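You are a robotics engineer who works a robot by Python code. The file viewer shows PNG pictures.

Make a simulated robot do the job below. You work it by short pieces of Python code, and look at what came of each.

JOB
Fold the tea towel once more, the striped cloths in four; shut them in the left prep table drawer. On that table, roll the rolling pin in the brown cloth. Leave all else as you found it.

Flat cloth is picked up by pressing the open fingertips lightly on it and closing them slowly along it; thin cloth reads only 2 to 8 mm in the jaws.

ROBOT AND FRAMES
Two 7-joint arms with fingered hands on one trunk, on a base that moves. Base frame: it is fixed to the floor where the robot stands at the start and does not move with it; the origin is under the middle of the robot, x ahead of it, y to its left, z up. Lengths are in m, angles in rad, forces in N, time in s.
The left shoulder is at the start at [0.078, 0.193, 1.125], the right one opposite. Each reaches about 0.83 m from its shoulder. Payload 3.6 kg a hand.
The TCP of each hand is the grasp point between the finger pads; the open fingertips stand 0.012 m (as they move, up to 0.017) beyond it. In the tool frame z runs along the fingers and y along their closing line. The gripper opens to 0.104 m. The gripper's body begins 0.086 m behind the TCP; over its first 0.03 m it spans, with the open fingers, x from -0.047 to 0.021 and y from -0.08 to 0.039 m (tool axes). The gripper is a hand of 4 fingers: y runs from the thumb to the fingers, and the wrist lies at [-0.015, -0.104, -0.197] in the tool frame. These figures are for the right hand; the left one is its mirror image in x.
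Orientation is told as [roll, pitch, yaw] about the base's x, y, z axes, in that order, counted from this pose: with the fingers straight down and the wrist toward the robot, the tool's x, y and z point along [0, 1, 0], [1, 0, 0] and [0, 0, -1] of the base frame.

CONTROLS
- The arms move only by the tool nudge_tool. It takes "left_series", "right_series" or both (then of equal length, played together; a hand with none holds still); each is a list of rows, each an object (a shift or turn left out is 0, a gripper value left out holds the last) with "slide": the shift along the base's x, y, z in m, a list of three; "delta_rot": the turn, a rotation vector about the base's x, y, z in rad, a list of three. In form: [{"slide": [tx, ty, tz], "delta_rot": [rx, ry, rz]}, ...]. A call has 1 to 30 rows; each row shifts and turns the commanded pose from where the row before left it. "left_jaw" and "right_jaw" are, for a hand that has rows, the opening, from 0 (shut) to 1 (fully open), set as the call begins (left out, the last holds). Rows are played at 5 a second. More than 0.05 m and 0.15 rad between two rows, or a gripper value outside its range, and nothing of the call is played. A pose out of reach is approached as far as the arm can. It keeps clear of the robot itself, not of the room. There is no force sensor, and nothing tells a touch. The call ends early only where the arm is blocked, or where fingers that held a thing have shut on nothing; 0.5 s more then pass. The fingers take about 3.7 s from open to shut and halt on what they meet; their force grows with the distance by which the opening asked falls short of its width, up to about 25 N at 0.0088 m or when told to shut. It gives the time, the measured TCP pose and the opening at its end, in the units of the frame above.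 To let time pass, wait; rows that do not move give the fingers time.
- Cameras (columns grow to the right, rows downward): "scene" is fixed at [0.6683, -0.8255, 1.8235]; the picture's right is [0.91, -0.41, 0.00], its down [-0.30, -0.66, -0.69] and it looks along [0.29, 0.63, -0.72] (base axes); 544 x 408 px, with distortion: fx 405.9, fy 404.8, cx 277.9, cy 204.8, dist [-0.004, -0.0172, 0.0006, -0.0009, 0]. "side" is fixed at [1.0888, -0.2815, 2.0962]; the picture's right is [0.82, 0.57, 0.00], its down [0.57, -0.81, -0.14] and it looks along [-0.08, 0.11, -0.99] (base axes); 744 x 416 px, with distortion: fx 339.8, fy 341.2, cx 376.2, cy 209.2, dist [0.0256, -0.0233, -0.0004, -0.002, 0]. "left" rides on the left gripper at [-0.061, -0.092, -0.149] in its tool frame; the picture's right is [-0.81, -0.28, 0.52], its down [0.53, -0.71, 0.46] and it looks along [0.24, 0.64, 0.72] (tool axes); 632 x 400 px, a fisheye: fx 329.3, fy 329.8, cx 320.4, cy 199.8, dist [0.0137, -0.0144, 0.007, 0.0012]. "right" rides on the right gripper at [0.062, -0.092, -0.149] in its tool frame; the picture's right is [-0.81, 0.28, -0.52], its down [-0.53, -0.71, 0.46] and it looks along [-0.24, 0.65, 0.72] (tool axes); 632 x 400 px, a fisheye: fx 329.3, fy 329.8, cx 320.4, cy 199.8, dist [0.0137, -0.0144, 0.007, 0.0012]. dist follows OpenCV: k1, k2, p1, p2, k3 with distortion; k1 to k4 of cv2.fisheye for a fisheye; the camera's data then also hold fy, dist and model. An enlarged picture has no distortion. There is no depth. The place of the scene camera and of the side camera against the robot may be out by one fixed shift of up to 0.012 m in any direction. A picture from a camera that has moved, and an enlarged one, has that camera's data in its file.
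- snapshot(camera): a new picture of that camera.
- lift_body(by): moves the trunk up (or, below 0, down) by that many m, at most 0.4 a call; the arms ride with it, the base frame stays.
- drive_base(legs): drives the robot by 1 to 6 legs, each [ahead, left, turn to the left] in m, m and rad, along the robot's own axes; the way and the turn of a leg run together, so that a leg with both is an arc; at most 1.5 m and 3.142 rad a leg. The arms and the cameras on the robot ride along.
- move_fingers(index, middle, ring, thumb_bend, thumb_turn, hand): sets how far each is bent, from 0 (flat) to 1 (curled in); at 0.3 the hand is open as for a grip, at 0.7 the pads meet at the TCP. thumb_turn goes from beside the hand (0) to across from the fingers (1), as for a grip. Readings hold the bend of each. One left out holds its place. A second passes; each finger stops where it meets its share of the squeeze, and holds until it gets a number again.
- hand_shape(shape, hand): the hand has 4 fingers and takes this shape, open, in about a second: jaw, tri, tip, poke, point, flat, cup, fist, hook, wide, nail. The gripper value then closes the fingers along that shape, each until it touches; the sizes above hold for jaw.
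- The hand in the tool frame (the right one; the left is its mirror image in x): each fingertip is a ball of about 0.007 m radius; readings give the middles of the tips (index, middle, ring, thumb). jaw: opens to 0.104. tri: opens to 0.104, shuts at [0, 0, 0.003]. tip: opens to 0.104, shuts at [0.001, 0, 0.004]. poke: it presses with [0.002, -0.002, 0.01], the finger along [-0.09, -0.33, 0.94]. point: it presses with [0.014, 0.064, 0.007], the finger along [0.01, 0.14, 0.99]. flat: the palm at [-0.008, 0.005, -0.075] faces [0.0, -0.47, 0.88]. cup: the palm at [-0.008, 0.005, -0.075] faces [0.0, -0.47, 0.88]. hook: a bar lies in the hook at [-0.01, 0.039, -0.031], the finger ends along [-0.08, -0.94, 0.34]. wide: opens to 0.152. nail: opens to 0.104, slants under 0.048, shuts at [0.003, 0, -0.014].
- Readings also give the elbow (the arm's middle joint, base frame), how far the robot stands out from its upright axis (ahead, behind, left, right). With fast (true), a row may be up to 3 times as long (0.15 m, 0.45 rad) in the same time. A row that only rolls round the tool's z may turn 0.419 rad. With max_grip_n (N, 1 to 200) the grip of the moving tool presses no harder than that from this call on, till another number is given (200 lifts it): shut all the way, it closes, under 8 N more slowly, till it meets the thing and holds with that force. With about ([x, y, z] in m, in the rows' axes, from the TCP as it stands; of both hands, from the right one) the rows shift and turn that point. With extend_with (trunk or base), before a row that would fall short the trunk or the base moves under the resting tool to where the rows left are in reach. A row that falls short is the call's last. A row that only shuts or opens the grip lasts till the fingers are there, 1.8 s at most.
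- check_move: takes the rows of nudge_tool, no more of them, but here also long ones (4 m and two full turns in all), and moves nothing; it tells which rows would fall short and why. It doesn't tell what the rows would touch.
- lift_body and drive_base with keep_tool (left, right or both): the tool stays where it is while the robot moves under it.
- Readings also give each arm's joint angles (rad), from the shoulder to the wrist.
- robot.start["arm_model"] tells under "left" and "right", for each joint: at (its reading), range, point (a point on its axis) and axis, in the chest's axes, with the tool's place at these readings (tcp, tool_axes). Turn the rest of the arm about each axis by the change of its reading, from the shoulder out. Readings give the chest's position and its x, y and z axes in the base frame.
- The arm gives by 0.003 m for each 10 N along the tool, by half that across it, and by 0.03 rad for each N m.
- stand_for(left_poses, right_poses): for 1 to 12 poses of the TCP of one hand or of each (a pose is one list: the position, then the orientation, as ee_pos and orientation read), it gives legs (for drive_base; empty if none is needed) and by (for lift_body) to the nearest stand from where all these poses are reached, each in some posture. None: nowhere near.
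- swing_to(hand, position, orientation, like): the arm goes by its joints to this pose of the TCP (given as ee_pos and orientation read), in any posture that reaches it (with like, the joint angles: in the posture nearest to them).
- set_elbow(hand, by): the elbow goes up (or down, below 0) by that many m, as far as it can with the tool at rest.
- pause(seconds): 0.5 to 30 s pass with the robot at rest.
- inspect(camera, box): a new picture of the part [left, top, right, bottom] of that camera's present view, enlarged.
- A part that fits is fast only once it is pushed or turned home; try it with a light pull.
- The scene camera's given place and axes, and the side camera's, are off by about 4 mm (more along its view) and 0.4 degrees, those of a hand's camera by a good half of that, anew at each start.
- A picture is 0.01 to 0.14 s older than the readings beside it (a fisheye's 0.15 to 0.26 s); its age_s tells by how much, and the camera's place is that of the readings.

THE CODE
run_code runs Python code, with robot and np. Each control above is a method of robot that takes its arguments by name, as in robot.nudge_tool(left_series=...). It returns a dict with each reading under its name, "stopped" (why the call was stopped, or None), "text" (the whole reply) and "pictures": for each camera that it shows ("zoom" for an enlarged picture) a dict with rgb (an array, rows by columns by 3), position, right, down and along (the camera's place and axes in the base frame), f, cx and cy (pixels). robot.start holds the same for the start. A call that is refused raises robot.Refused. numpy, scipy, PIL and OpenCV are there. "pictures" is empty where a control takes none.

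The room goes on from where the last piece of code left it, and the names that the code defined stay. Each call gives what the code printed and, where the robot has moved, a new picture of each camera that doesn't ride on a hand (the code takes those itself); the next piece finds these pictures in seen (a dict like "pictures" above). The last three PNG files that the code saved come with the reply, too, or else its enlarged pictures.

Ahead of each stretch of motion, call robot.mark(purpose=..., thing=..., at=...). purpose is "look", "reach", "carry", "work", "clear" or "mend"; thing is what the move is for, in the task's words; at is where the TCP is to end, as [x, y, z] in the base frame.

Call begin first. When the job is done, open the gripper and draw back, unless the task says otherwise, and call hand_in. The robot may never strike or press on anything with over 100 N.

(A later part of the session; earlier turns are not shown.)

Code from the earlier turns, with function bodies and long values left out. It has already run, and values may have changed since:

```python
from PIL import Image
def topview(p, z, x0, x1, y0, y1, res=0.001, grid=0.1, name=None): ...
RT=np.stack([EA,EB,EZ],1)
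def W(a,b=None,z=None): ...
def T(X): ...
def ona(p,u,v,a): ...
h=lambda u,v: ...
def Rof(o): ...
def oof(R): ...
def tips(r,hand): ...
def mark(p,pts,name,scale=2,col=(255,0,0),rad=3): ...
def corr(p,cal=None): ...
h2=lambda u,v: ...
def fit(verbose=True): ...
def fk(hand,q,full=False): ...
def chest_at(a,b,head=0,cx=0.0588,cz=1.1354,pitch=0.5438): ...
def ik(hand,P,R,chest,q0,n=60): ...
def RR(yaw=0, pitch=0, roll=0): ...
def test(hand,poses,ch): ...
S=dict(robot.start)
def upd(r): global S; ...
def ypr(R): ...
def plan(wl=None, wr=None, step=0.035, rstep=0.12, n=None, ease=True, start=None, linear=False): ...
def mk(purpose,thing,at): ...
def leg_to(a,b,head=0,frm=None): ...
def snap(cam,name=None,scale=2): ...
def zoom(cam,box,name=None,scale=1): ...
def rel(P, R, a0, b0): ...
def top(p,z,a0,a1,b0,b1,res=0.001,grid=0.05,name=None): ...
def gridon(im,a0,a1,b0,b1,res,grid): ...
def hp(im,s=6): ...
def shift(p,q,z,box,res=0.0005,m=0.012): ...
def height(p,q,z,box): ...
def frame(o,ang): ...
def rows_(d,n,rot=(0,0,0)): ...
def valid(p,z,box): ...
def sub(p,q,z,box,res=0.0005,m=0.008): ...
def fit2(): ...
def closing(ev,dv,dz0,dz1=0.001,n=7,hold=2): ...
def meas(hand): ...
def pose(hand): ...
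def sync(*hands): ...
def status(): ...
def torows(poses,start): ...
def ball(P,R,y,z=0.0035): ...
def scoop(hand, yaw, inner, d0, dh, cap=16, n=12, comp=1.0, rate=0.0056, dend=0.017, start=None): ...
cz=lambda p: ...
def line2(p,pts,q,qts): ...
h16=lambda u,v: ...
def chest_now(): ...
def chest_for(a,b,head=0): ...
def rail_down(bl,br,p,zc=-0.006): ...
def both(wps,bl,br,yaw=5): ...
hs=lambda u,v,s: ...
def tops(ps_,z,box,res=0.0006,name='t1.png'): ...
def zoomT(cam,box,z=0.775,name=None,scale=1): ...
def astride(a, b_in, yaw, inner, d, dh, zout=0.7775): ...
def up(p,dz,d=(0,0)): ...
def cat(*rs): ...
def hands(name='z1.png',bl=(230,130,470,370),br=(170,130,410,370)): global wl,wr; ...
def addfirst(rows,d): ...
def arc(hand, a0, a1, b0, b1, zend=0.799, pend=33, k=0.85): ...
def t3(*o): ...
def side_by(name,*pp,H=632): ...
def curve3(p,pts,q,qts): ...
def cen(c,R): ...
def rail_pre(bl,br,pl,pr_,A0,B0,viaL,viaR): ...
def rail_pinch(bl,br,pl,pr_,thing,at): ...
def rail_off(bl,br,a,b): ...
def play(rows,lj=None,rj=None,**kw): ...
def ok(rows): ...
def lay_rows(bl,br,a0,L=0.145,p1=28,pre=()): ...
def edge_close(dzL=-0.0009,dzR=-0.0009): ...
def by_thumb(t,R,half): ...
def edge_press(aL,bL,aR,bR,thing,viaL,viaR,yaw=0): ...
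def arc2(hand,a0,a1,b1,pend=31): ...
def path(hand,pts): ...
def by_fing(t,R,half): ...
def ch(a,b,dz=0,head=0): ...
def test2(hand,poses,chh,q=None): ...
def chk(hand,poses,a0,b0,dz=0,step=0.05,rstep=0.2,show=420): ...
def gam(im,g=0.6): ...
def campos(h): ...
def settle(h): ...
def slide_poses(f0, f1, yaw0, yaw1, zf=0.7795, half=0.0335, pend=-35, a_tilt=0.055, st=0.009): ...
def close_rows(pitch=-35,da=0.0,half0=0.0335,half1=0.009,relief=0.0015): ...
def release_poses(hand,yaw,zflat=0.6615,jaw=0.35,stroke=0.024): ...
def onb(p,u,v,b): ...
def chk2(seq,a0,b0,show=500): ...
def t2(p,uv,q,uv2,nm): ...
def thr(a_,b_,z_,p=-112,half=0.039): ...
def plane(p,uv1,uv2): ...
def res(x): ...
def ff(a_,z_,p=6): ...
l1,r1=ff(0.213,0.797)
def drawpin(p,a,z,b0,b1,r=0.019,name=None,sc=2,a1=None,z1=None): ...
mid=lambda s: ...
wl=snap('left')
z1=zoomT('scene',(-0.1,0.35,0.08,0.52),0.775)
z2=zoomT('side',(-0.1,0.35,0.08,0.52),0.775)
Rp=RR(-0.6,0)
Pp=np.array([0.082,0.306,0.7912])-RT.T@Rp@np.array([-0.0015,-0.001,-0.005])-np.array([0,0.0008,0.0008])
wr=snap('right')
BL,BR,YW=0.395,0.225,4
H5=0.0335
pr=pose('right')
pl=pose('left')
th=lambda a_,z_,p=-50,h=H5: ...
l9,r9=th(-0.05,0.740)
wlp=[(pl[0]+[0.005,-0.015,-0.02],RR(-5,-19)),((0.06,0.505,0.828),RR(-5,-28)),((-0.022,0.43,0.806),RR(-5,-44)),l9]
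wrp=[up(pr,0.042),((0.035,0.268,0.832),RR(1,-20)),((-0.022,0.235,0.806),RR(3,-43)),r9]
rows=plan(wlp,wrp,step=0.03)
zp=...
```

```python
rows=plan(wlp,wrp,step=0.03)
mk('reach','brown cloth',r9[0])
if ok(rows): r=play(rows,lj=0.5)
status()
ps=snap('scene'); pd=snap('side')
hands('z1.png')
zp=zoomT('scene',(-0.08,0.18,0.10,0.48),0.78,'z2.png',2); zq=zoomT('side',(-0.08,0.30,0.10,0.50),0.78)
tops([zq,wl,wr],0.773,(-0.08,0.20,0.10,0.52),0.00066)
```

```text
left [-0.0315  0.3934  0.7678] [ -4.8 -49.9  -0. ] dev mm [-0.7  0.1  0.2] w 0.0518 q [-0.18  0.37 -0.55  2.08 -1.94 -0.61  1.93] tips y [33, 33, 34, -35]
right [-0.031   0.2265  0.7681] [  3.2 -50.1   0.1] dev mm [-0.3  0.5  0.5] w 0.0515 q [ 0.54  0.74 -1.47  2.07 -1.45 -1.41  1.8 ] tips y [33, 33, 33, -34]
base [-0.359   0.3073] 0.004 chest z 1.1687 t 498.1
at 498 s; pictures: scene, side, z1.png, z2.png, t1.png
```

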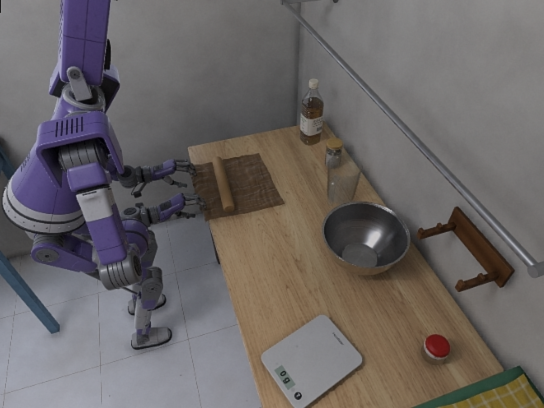

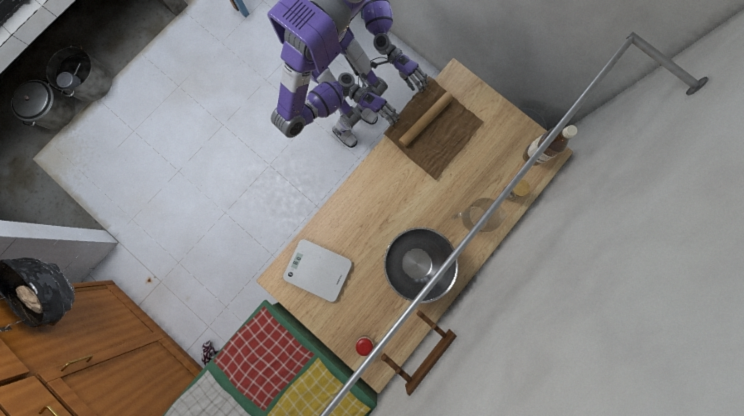

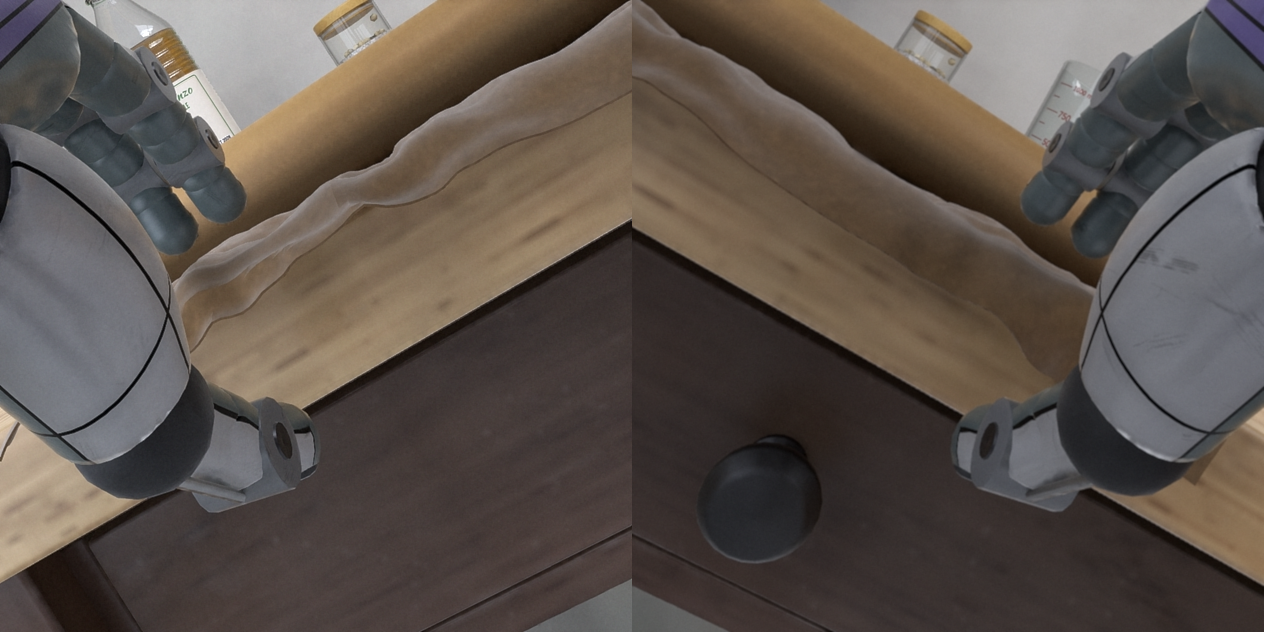

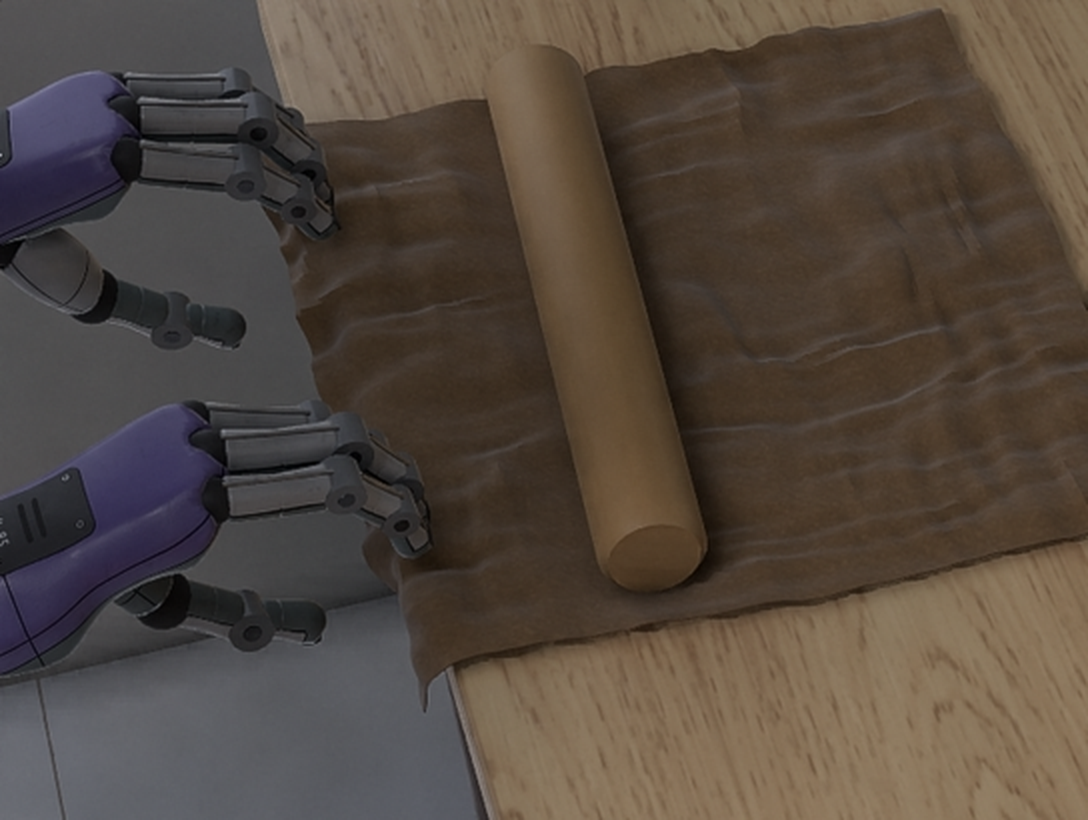

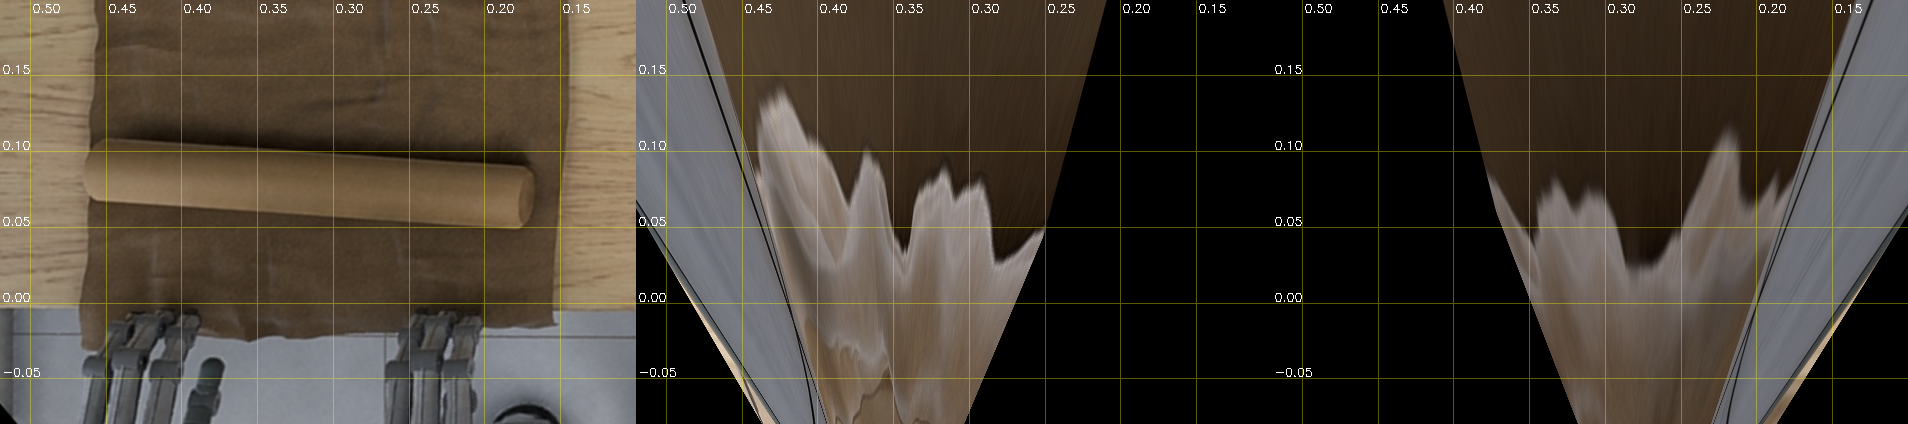

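```python
print(np.round(ona(wr,(328,296),-0.02),4), np.round(ona(wr,(400,360),-0.02),4), np.round(ona(wl,(320,237),-0.027),4)) if True else None
l1,r1=th(-0.0168,0.7405)
mk('reach','brown cloth',th(-0.0168,0.7705,h=0.008)[1][0])
r=play(plan([l1],[r1],step=0.012))
Ls=[];Rs=[]
for k in range(1,12):
    h=max(0.008,0.0338-0.0028*k); s=min(1,k/9.0)
    l,rr=th(-0.0168,0.7405+0.030*s,h=h); Ls.append(l); Rs.append(rr)
rows={'left':torows(Ls,pose('left')),'right':torows(Rs,pose('right'))}
if ok(rows): r=play(rows,lj=0,rj=0)
status()
hands('z1.png',(250,150,430,330),(200,150,380,330))
zp=zoomT('scene',(-0.08,0.18,0.10,0.48),0.78,'z2.png',2)
```

```text
Traceback (most recent call last):
  File "code194", line 1, in <module>
    print(np.round(ona(wr,(328,296),-0.02),4), np.round(ona(wr,(400,360),-0.02),4), np.round(ona(wl,(320,237),-0.027),4)) if True else None
                   ~~~^^^^^^^^^^^^^^^^^^^^
TypeError: ona() missing 1 required positional argument: 'a'
at 498 s; pictures: none, as the robot has not moved
```

```python
print(np.round(ona(wr,328,296,-0.02),4), np.round(ona(wr,400,360,-0.02),4), np.round(ona(wl,320,237,-0.027),4))
l1,r1=th(-0.0168,0.7405)
mk('reach','brown cloth',th(-0.0168,0.7705,h=0.008)[1][0])
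r=play(plan([l1],[r1],step=0.012))
Ls=[];Rs=[]
for k in range(1,12):
    h=max(0.008,0.0338-0.0028*k); s=min(1,k/9.0)
    l,rr=th(-0.0168,0.7405+0.030*s,h=h); Ls.append(l); Rs.append(rr)
rows={'left':torows(Ls,pose('left')),'right':torows(Rs,pose('right'))}
if ok(rows): r=play(rows,lj=0,rj=0)
status()
hands('z1.png',(250,150,430,330),(200,150,380,330))
zp=zoomT('scene',(-0.08,0.18,0.10,0.48),0.78,'z2.png',2)
```

```text
[-0.02    0.2417  0.759 ] [-0.02    0.2162  0.7544] [-0.027   0.3673  0.77  ]
left [-0.0146  0.3949  0.779 ] [ -4.8 -50.2  -0.1] dev mm [-0.6  0.1  0.4] w 0.0 q [-0.17  0.34 -0.51  2.12 -1.88 -0.54  1.87] tips y [5, 0, -1, -6]
right [-0.0142  0.2263  0.7795] [  3.3 -50.   -0.1] dev mm [-0.3  1.2  0.9] w 0.0 q [ 0.58  0.74 -1.46  2.11 -1.4  -1.4   1.76] tips y [3, -1, -2, -7]
base [-0.359   0.3073] 0.004 chest z 1.168 t 502.2
at 503 s; pictures: scene, side, z1.png, z2.png
```

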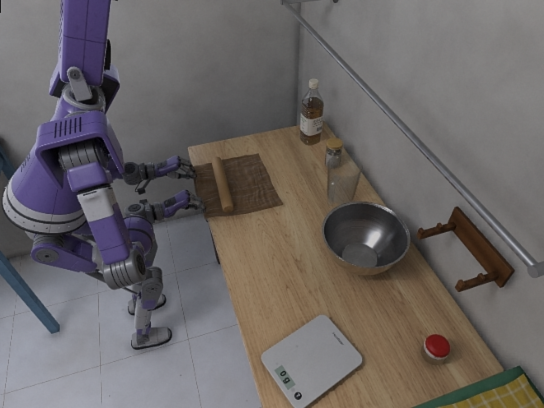

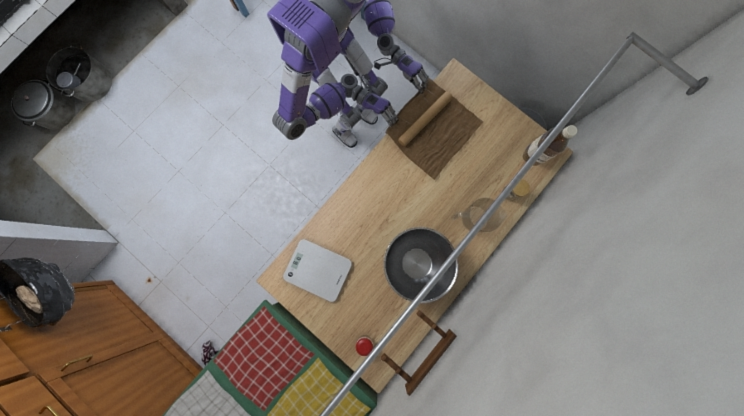

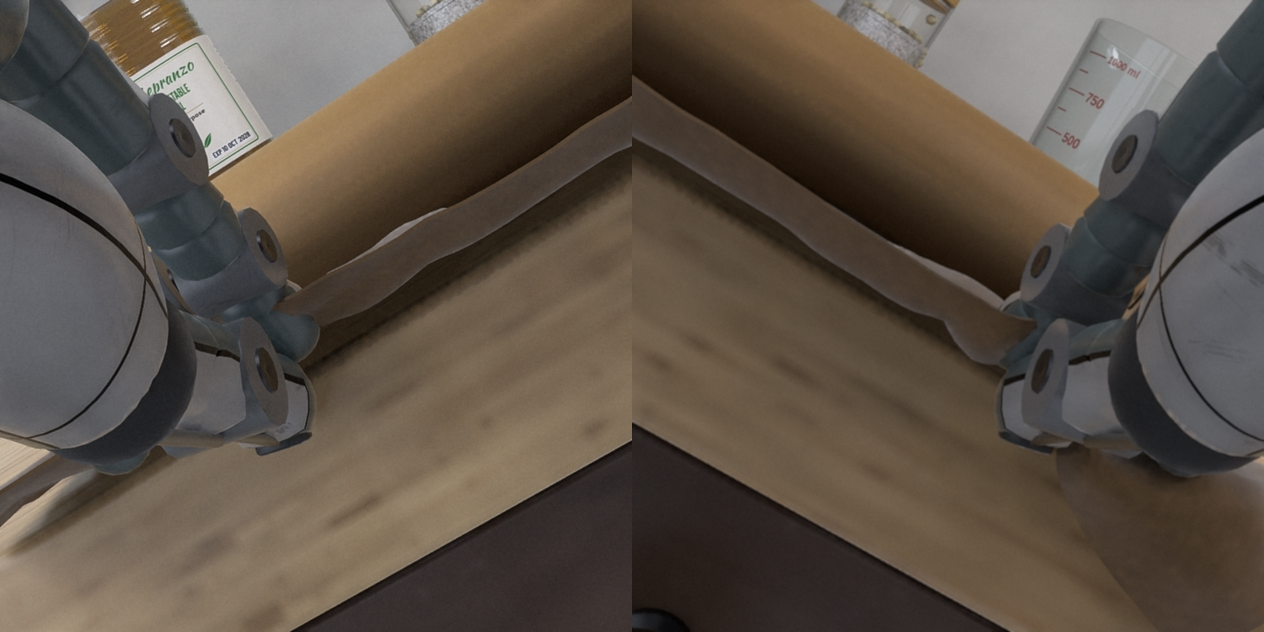

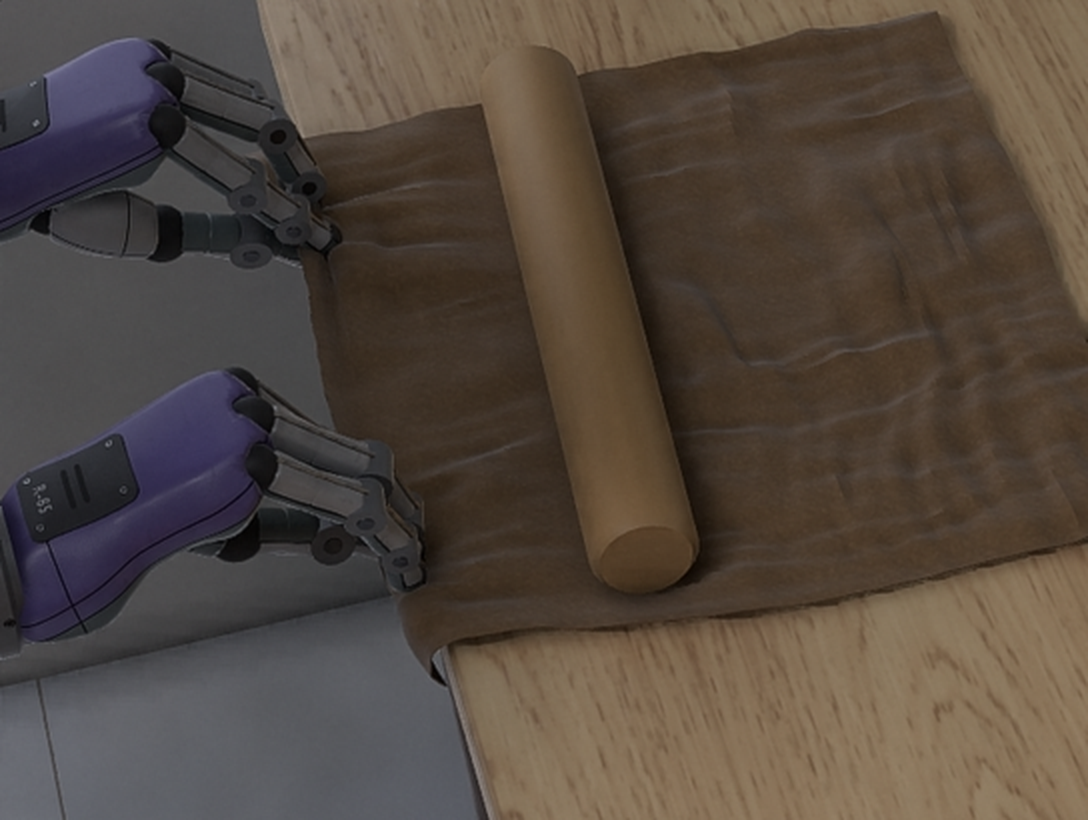

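```python
ps=snap('scene'); pd=snap('side')
zq=zoomT('side',(-0.05,0.20,0.12,0.50),0.79)
tops([zq,zp],0.7912,(-0.04,0.16,0.12,0.50),0.0004)
def flap(hand,apin,b,yaw,roll=0.009,pend=35):
    P,R=pose(hand); Q=P+RT.T@R@np.array([0,0,0.003]); L=apin-Q[0]; Rr_=0.0202; out=[]
    for phi,sl,ro,p in [(20,0.003,0,-43),(45,0.005,0,-30),(70,0.006,0,-16),(95,0.006,0,-2),(120,0.005,0,11),(145,0.003,0,22),(170,0,0.4,30),(192,0,0.8,pend-1),(207,0,1,pend)]:
        f=np.radians(phi); d=roll*ro; l=L+d-Rr_*f-sl
        x=apin+d-Rr_*np.sin(f)-l*np.cos(f); z=0.7912-Rr_*np.cos(f)+l*np.sin(f)
        Rk=RR(yaw,p); out.append(cen((x,b-0.05*(x-Q[0]),z),Rk))
    return out
FL=flap('left',0.0855,BL,-5); FR=flap('right',0.076,BR,2)
print(np.round([f[0] for f in FL],3)); print(np.round([f[0] for f in FR],3))
rows=plan(FL,FR,step=0.016,rstep=0.1); print(len(rows['left']),ok(rows))
```

```text
[[-0.006  0.395  0.805]
 [ 0.016  0.394  0.834]
 [ 0.043  0.392  0.85 ]
 [ 0.07   0.391  0.854]
 [ 0.094  0.39   0.848]
 [ 0.11   0.389  0.836]
 [ 0.128  0.388  0.821]
 [ 0.135  0.388  0.806]
 [ 0.135  0.388  0.797]]
[[-0.006  0.225  0.801]
 [ 0.013  0.224  0.827]
 [ 0.037  0.223  0.841]
 [ 0.06   0.221  0.844]
 [ 0.079  0.221  0.84 ]
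 [ 0.093  0.22   0.83 ]
 [ 0.109  0.219  0.82 ]
 [ 0.116  0.219  0.808]
 [ 0.117  0.219  0.801]]
NOT OK 19 left hand would fall short: row 7 (row 7: joint 4 at its end (1 is at the shoulder); short by 0.012 m and 0.087 rad; another posture of the arm reaches the last pose; with extend_with the robot looks for a place from which the rows are in reach)
left fingertips at the last pose, as now bent (base frame): [[0.997, 0.346, 0.79], [0.997, 0.366, 0.795], [1.002, 0.38, 0.797], [0.99, 0.354, 0.797]]
right fingertips at the last pose, as now bent (base frame): [[0.963, 0.193, 0.796], [0.959, 0.174, 0.798], [0.96, 0.16, 0.802], [0.954, 0.188, 0.802]]
19 False
at 503 s; pictures: scene, side, t1.png
```

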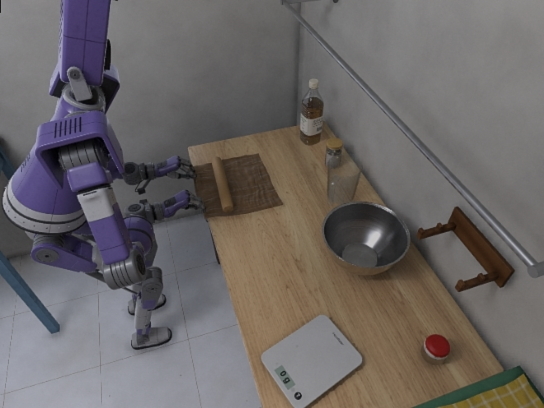

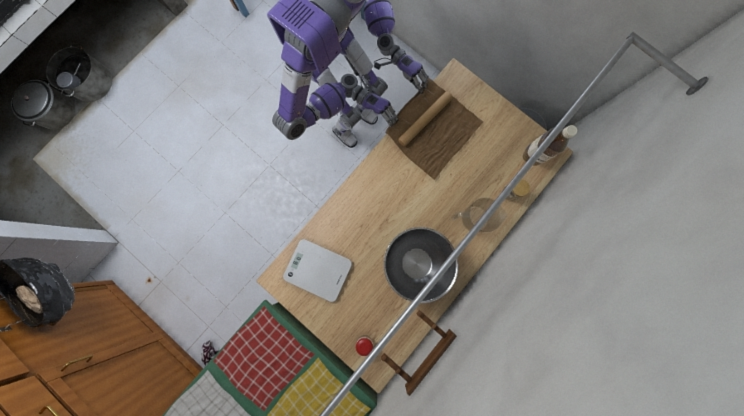

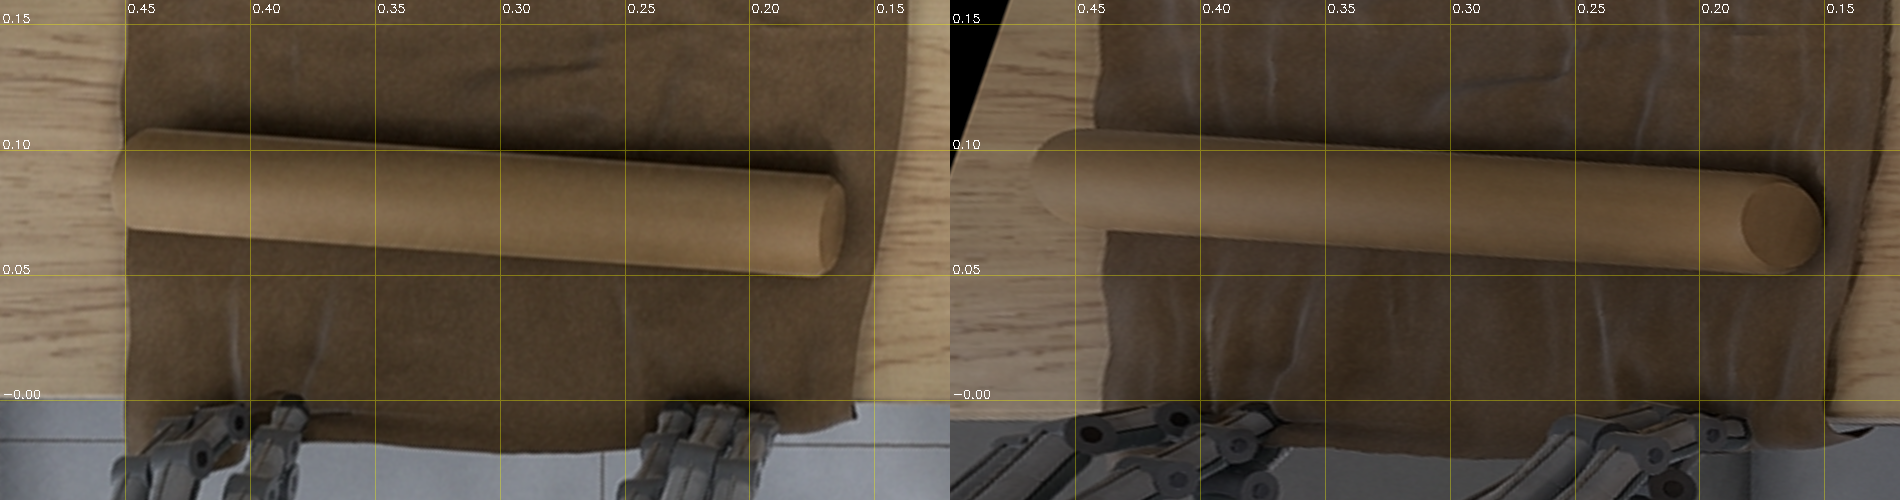

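```python
def flap(hand,apin,b,yaw,roll=0.009,pend=32):
    P,R=pose(hand); Q=P+RT.T@R@np.array([0,0,0.003]); L=apin-Q[0]; Rr_=0.0202; out=[]
    for phi,sl,ro,p in [(20,0.003,0,-50),(45,0.005,0,-46),(70,0.007,0,-37),(95,0.007,0,-24),(120,0.006,0,-10),(145,0.004,0,4),(170,0.002,0.4,17),(192,0.002,0.8,27),(205,0.002,1,pend)]:
        f=np.radians(phi); d=roll*ro; l=L+d-Rr_*f-sl
        x=apin+d-Rr_*np.sin(f)-l*np.cos(f); z=0.7912-Rr_*np.cos(f)+l*np.sin(f)
        Rk=RR(yaw,p); out.append(cen((x,b-0.04*(x-Q[0]),z),Rk))
    return out
FL=flap('left',0.0845,BL,-6); FR=flap('right',0.0745,BR,1,roll=0.011)
print(np.round([f[0] for f in FL],3)); print(np.round([f[0] for f in FR],3))
rows=plan(FL,FR,step=0.016,rstep=0.1); print(len(rows['left']))
mk('work','brown cloth',FR[-1][0])
if ok(rows):
    r=play(rows); status()
    ps=snap('scene'); pd=snap('side')
    hands('z1.png',(200,100,500,400),(130,100,430,400))
    zp=zoomT('scene',(-0.02,0.24,0.10,0.48),0.79,'z2.png',2); zq=zoomT('side',(-0.02,0.24,0.10,0.50),0.79,'z3.png',2)
```

```text
[[-0.006  0.395  0.804]
 [ 0.014  0.394  0.833]
 [ 0.041  0.393  0.848]
 [ 0.068  0.392  0.852]
 [ 0.09   0.391  0.846]
 [ 0.107  0.39   0.835]
 [ 0.123  0.39   0.821]
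 [ 0.13   0.389  0.807]
 [ 0.132  0.389  0.799]]
[[-0.007  0.225  0.801]
 [ 0.012  0.224  0.826]
 [ 0.035  0.223  0.838]
 [ 0.057  0.222  0.842]
 [ 0.075  0.221  0.838]
 [ 0.089  0.221  0.829]
 [ 0.105  0.22   0.819]
 [ 0.114  0.22   0.809]
 [ 0.117  0.22   0.803]]
21
left [0.1318 0.3889 0.8001] [-6.3 31.9 -0.2] dev mm [-0.1 -0.2  0.7] w 0.0 q [ 1.18  0.24 -0.62  1.55  0.55 -1.89  0.53] tips y [6, 0, -1, -4]
right [0.1166 0.2206 0.804 ] [ 1.1 32.  -0.1] dev mm [-0.1  0.6  1.2] w 0.0 q [ 1.27  0.41 -0.84  1.64  0.76 -1.82  0.8 ] tips y [4, 3, -2, -5]
base [-0.359   0.3073] 0.004 chest z 1.1682 t 507.2
at 507 s; pictures: scene, side, z1.png, z2.png, z3.png
```

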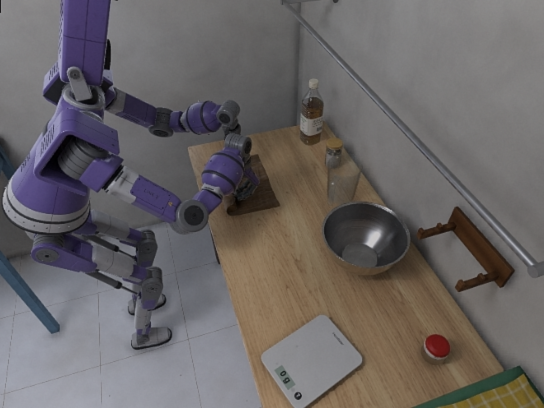

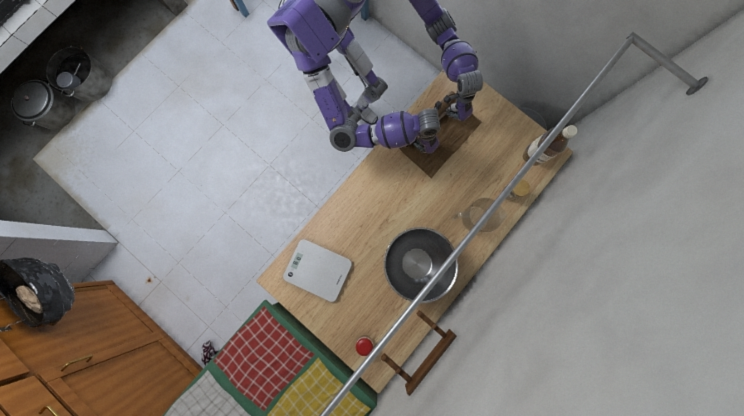

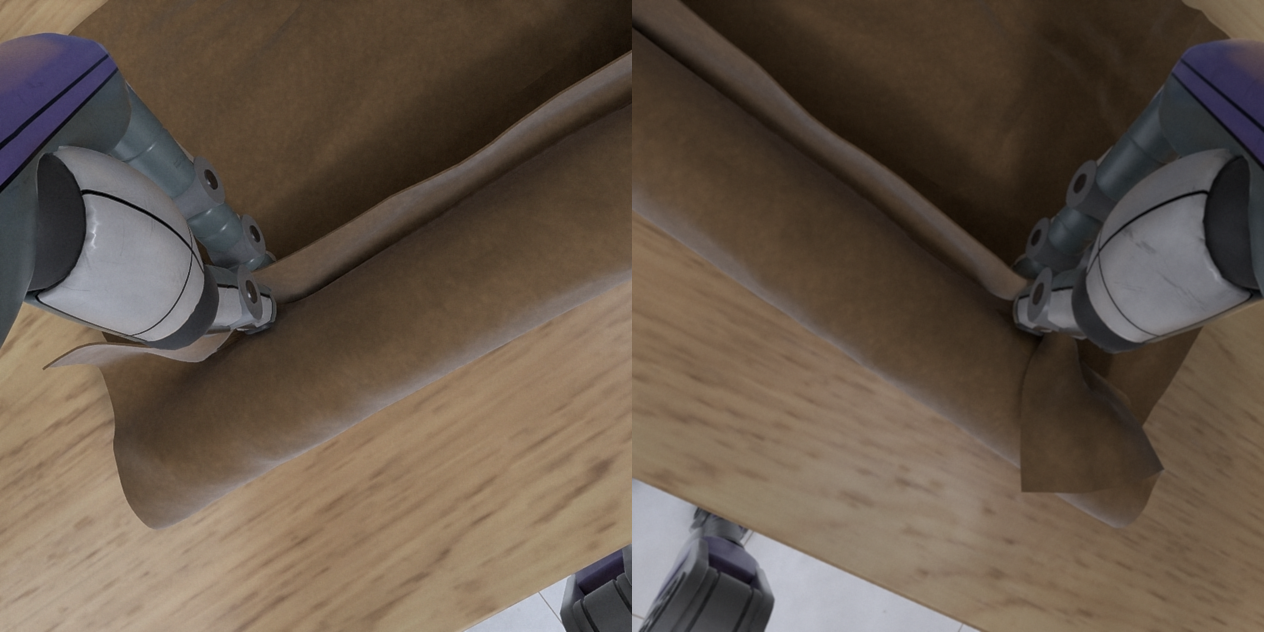

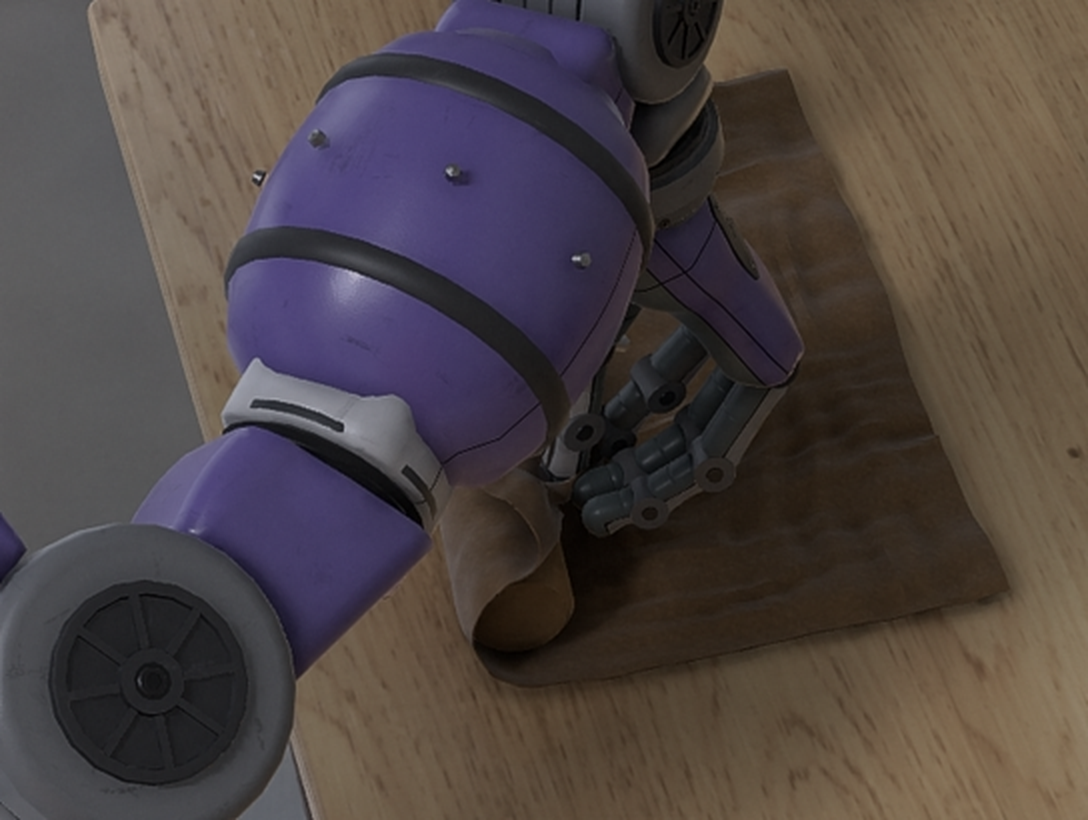

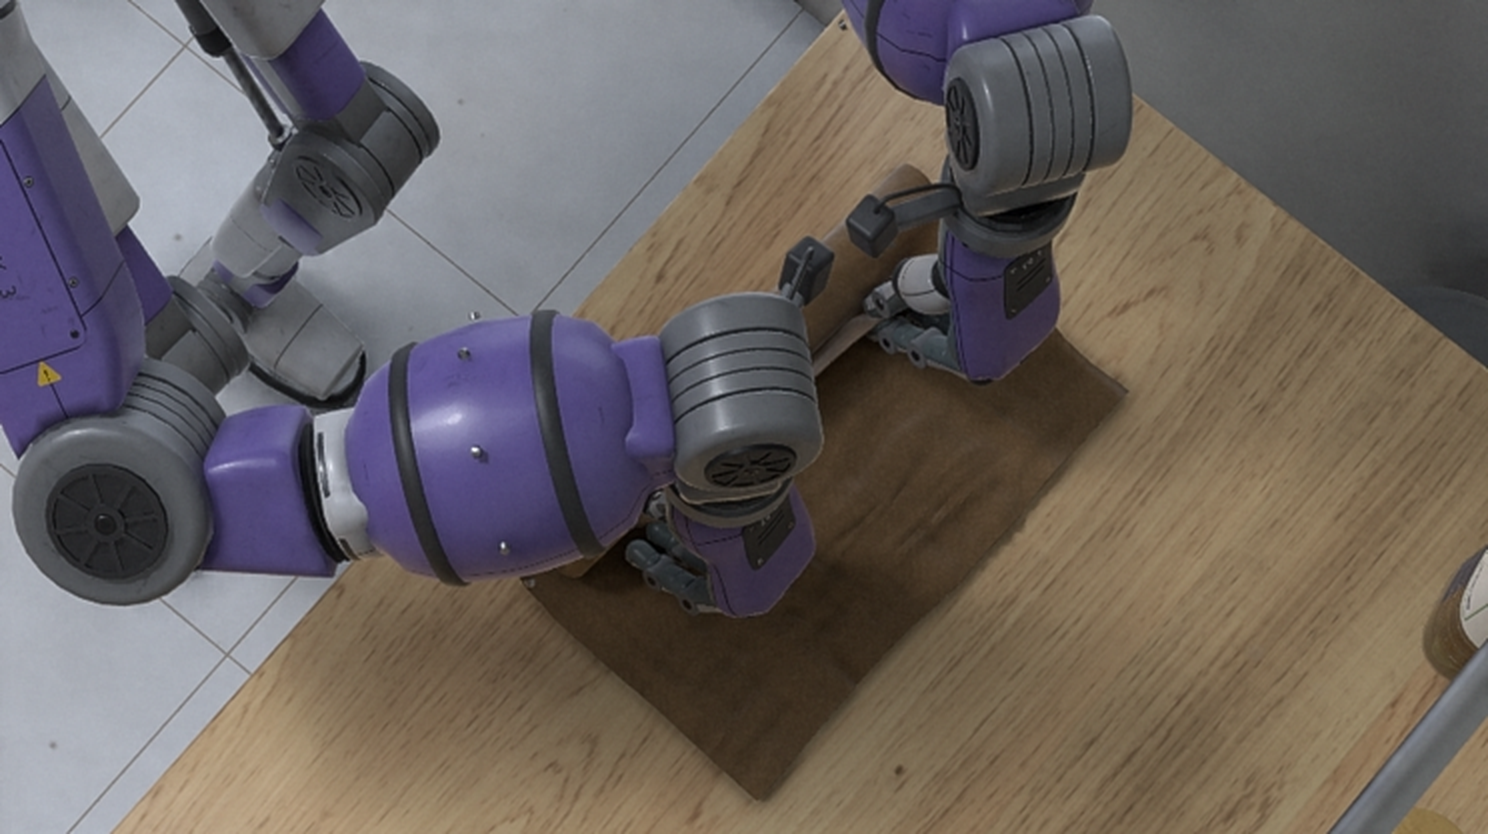

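```python
zp=zoomT('scene',(0.04,0.16,0.13,0.25),0.79); Image.fromarray(gam(zp['rgb'],0.7)).resize((1088,816),Image.BICUBIC).save('z2.png')
tops([zq,wl,wr],0.7912,(0.0,0.28,0.10,0.50),0.00062)
print(S['left_fingertips'],S['right_fingertips']); print(np.round(tips(S,'left'),4)); print(np.round(tips(S,'right'),4))
A=np.hstack([gam(zoom('left',(200,200,380,380))['rgb'],0.7),gam(zoom('right',(270,200,450,380))['rgb'],0.7)]); Image.fromarray(A).save('z1.png')
```

```text
[[-0.0072, 0.0061, 0.0047], [0.0122, -0.0001, 0.0017], [0.0281, -0.0006, -0.0006], [-0.0005, -0.0036, 0.0027]] [[0.0068, 0.0044, 0.0043], [-0.0088, 0.0028, 0.0048], [-0.0272, -0.0015, -0.0001], [0.0011, -0.0047, 0.0032]]
[[0.9952 0.3469 0.7929]
 [0.9956 0.3666 0.7987]
 [0.9997 0.382  0.8009]
 [0.9896 0.3549 0.7997]]
[[0.9643 0.1952 0.798 ]
 [0.9614 0.1797 0.7985]
 [0.9589 0.1615 0.8049]
 [0.9567 0.19   0.8038]]
at 507 s; pictures: z2.png, t1.png, z1.png
```

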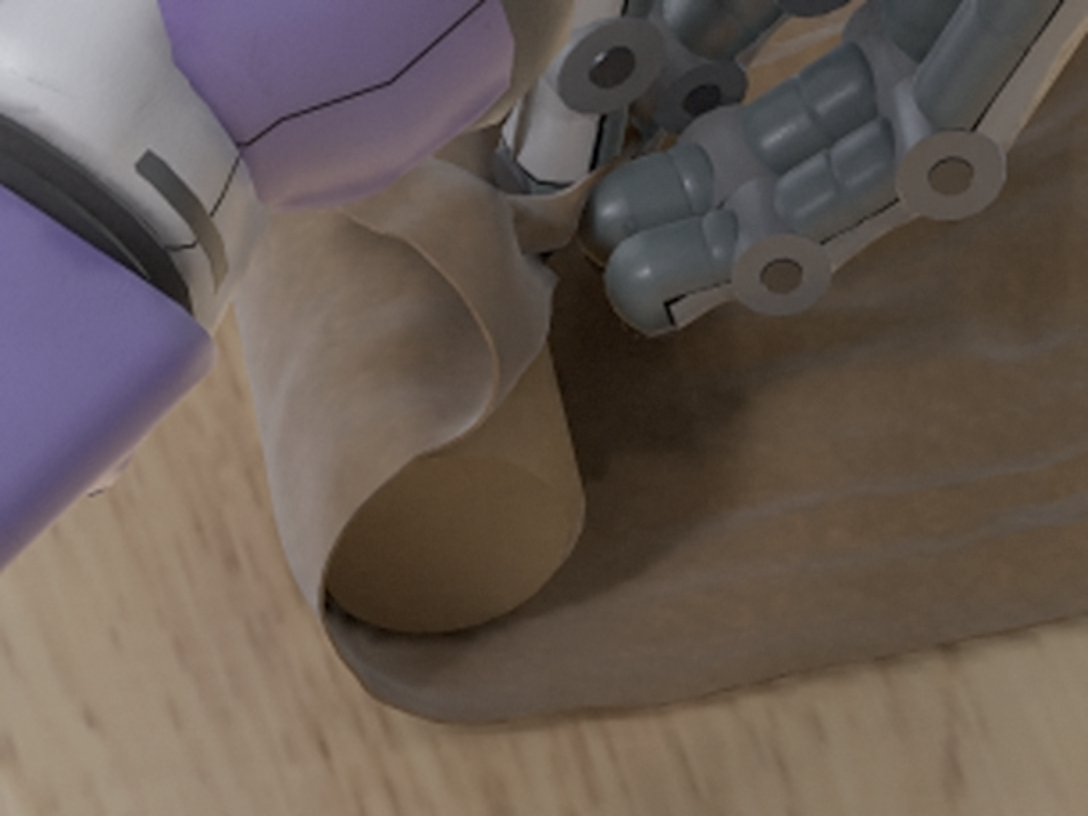

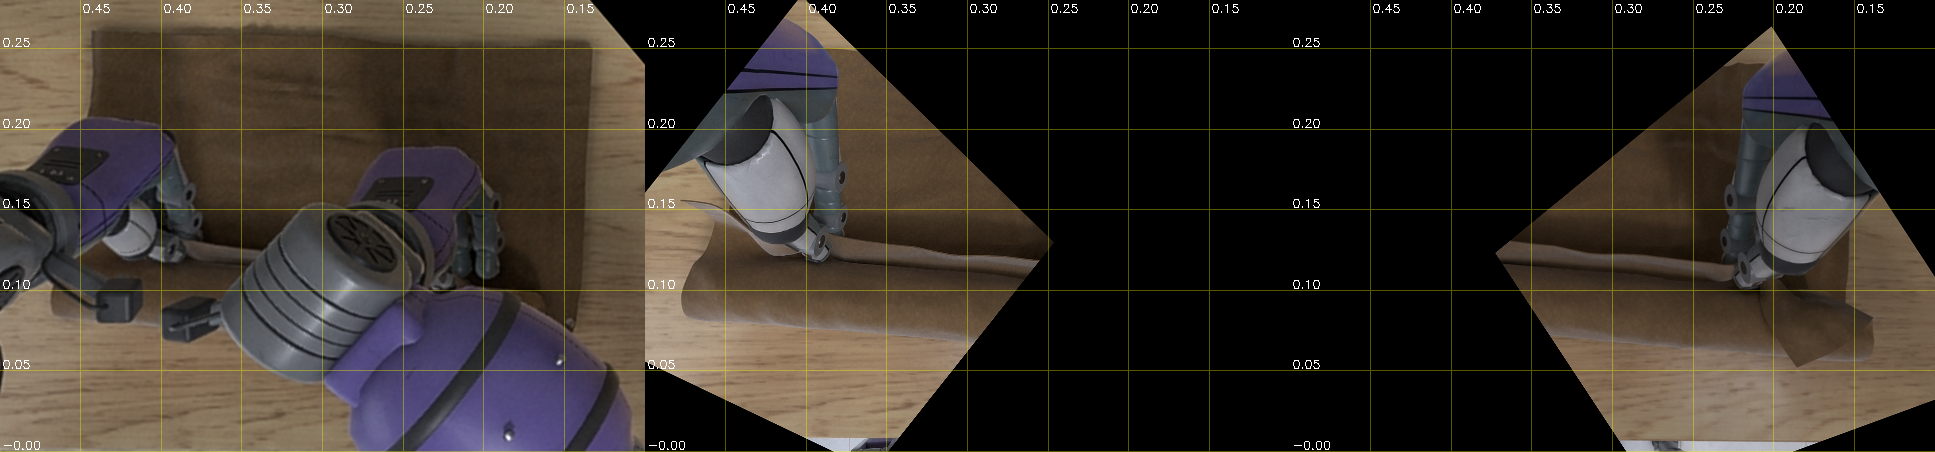

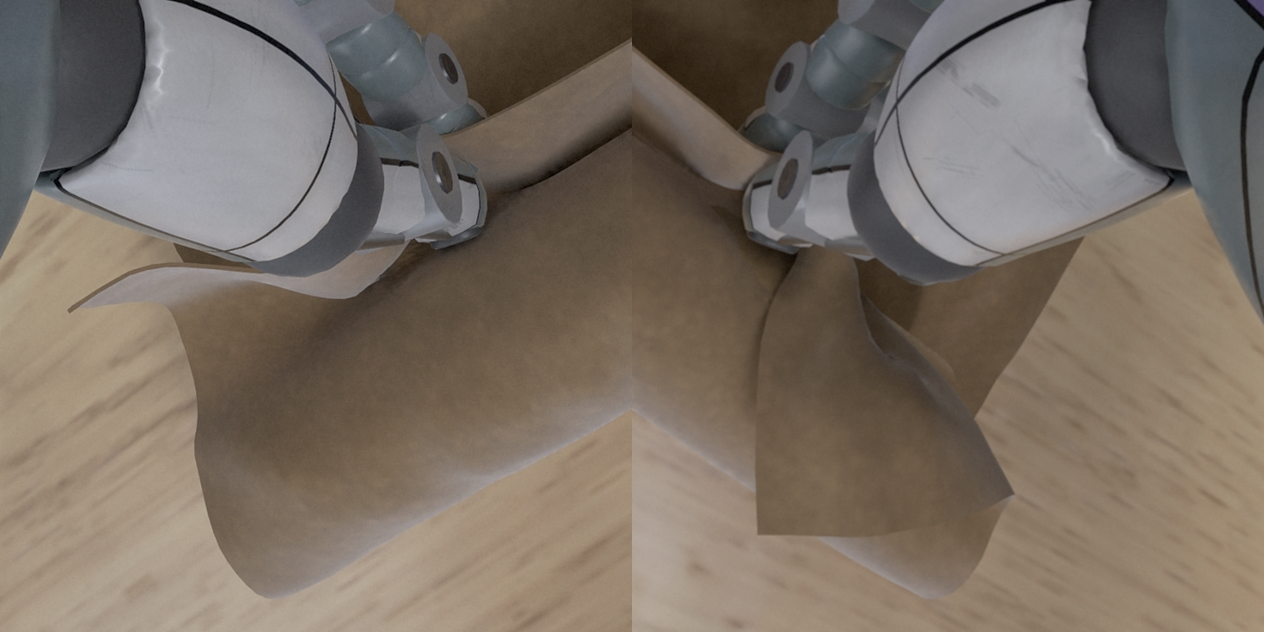

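```python
def rel_thumb(hand,yaw,n=7,pend=12,h1=0.0231):
    P,R=pose(hand); y0=-S[hand+'_fingertips'][3][1]; Tt=P+RT.T@R@np.array([0,-y0,0.003]); p0=ypr(R)[1]; out=[]
    for k in range(1,n+1):
        out.append(by_thumb(Tt+np.array([0.0005*k,0,-0.0003*k]),RR(yaw,p0+(pend-p0)*k/n),min(h1,max(y0,0.005+0.0028*(k-0.3)))))
    Tt=Tt+np.array([0.0005*n,0,-0.0003*n])
    for d,p in [((0.003,0,0.002),pend-2),((0.008,0,0.012),pend-5),((0.010,0,0.028),pend-9),((0.008,0,0.045),pend-12),((0.005,0,0.055),pend-14)]:
        out.append(by_thumb(Tt+np.array(d),RR(yaw,p),h1))
    return out
Ls=rel_thumb('left',-6); Rs=rel_thumb('right',1)
rows={'left':torows(Ls,pose('left')),'right':torows(Rs,pose('right'))}
mk('clear','brown cloth',Rs[-1][0])
if ok(rows):
    r=play(rows,lj=0.3,rj=0.3); status()
    ps=snap('scene'); pd=snap('side')
    wl=snap('left'); wr=snap('right'); Image.fromarray(gam(np.hstack([wl['rgb'],wr['rgb']]),0.75)).resize((1896,600),Image.BICUBIC).save('z1.png')
    zp=zoomT('scene',(0.02,0.20,0.12,0.34),0.79); Image.fromarray(gam(zp['rgb'],0.7)).resize((1088,816),Image.BICUBIC).save('z2.png')
    zq=zoomT('side',(-0.02,0.28,0.10,0.50),0.79)
    tops([zq,wl,wr],0.7912,(0.0,0.28,0.10,0.50),0.00062)
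```

```text
left [0.1583 0.3876 0.8554] [-5.9 -2.  -0.1] dev mm [-0.4  0.4 -0.1] w 0.0322 q [ 1.01  0.38 -0.62  2.03  0.25 -1.62  0.64] tips y [23, 23, 23, -24]
right [0.1424 0.2204 0.8593] [ 1. -2.  0.] dev mm [-0.1  0.1 -0.2] w 0.0329 q [ 1.17  0.56 -0.88  2.1   0.34 -1.63  0.97] tips y [21, 23, 23, -23]
base [-0.3591  0.3073] 0.004 chest z 1.1675 t 510.1
at 510 s; pictures: scene, side, z1.png, z2.png, t1.png
```

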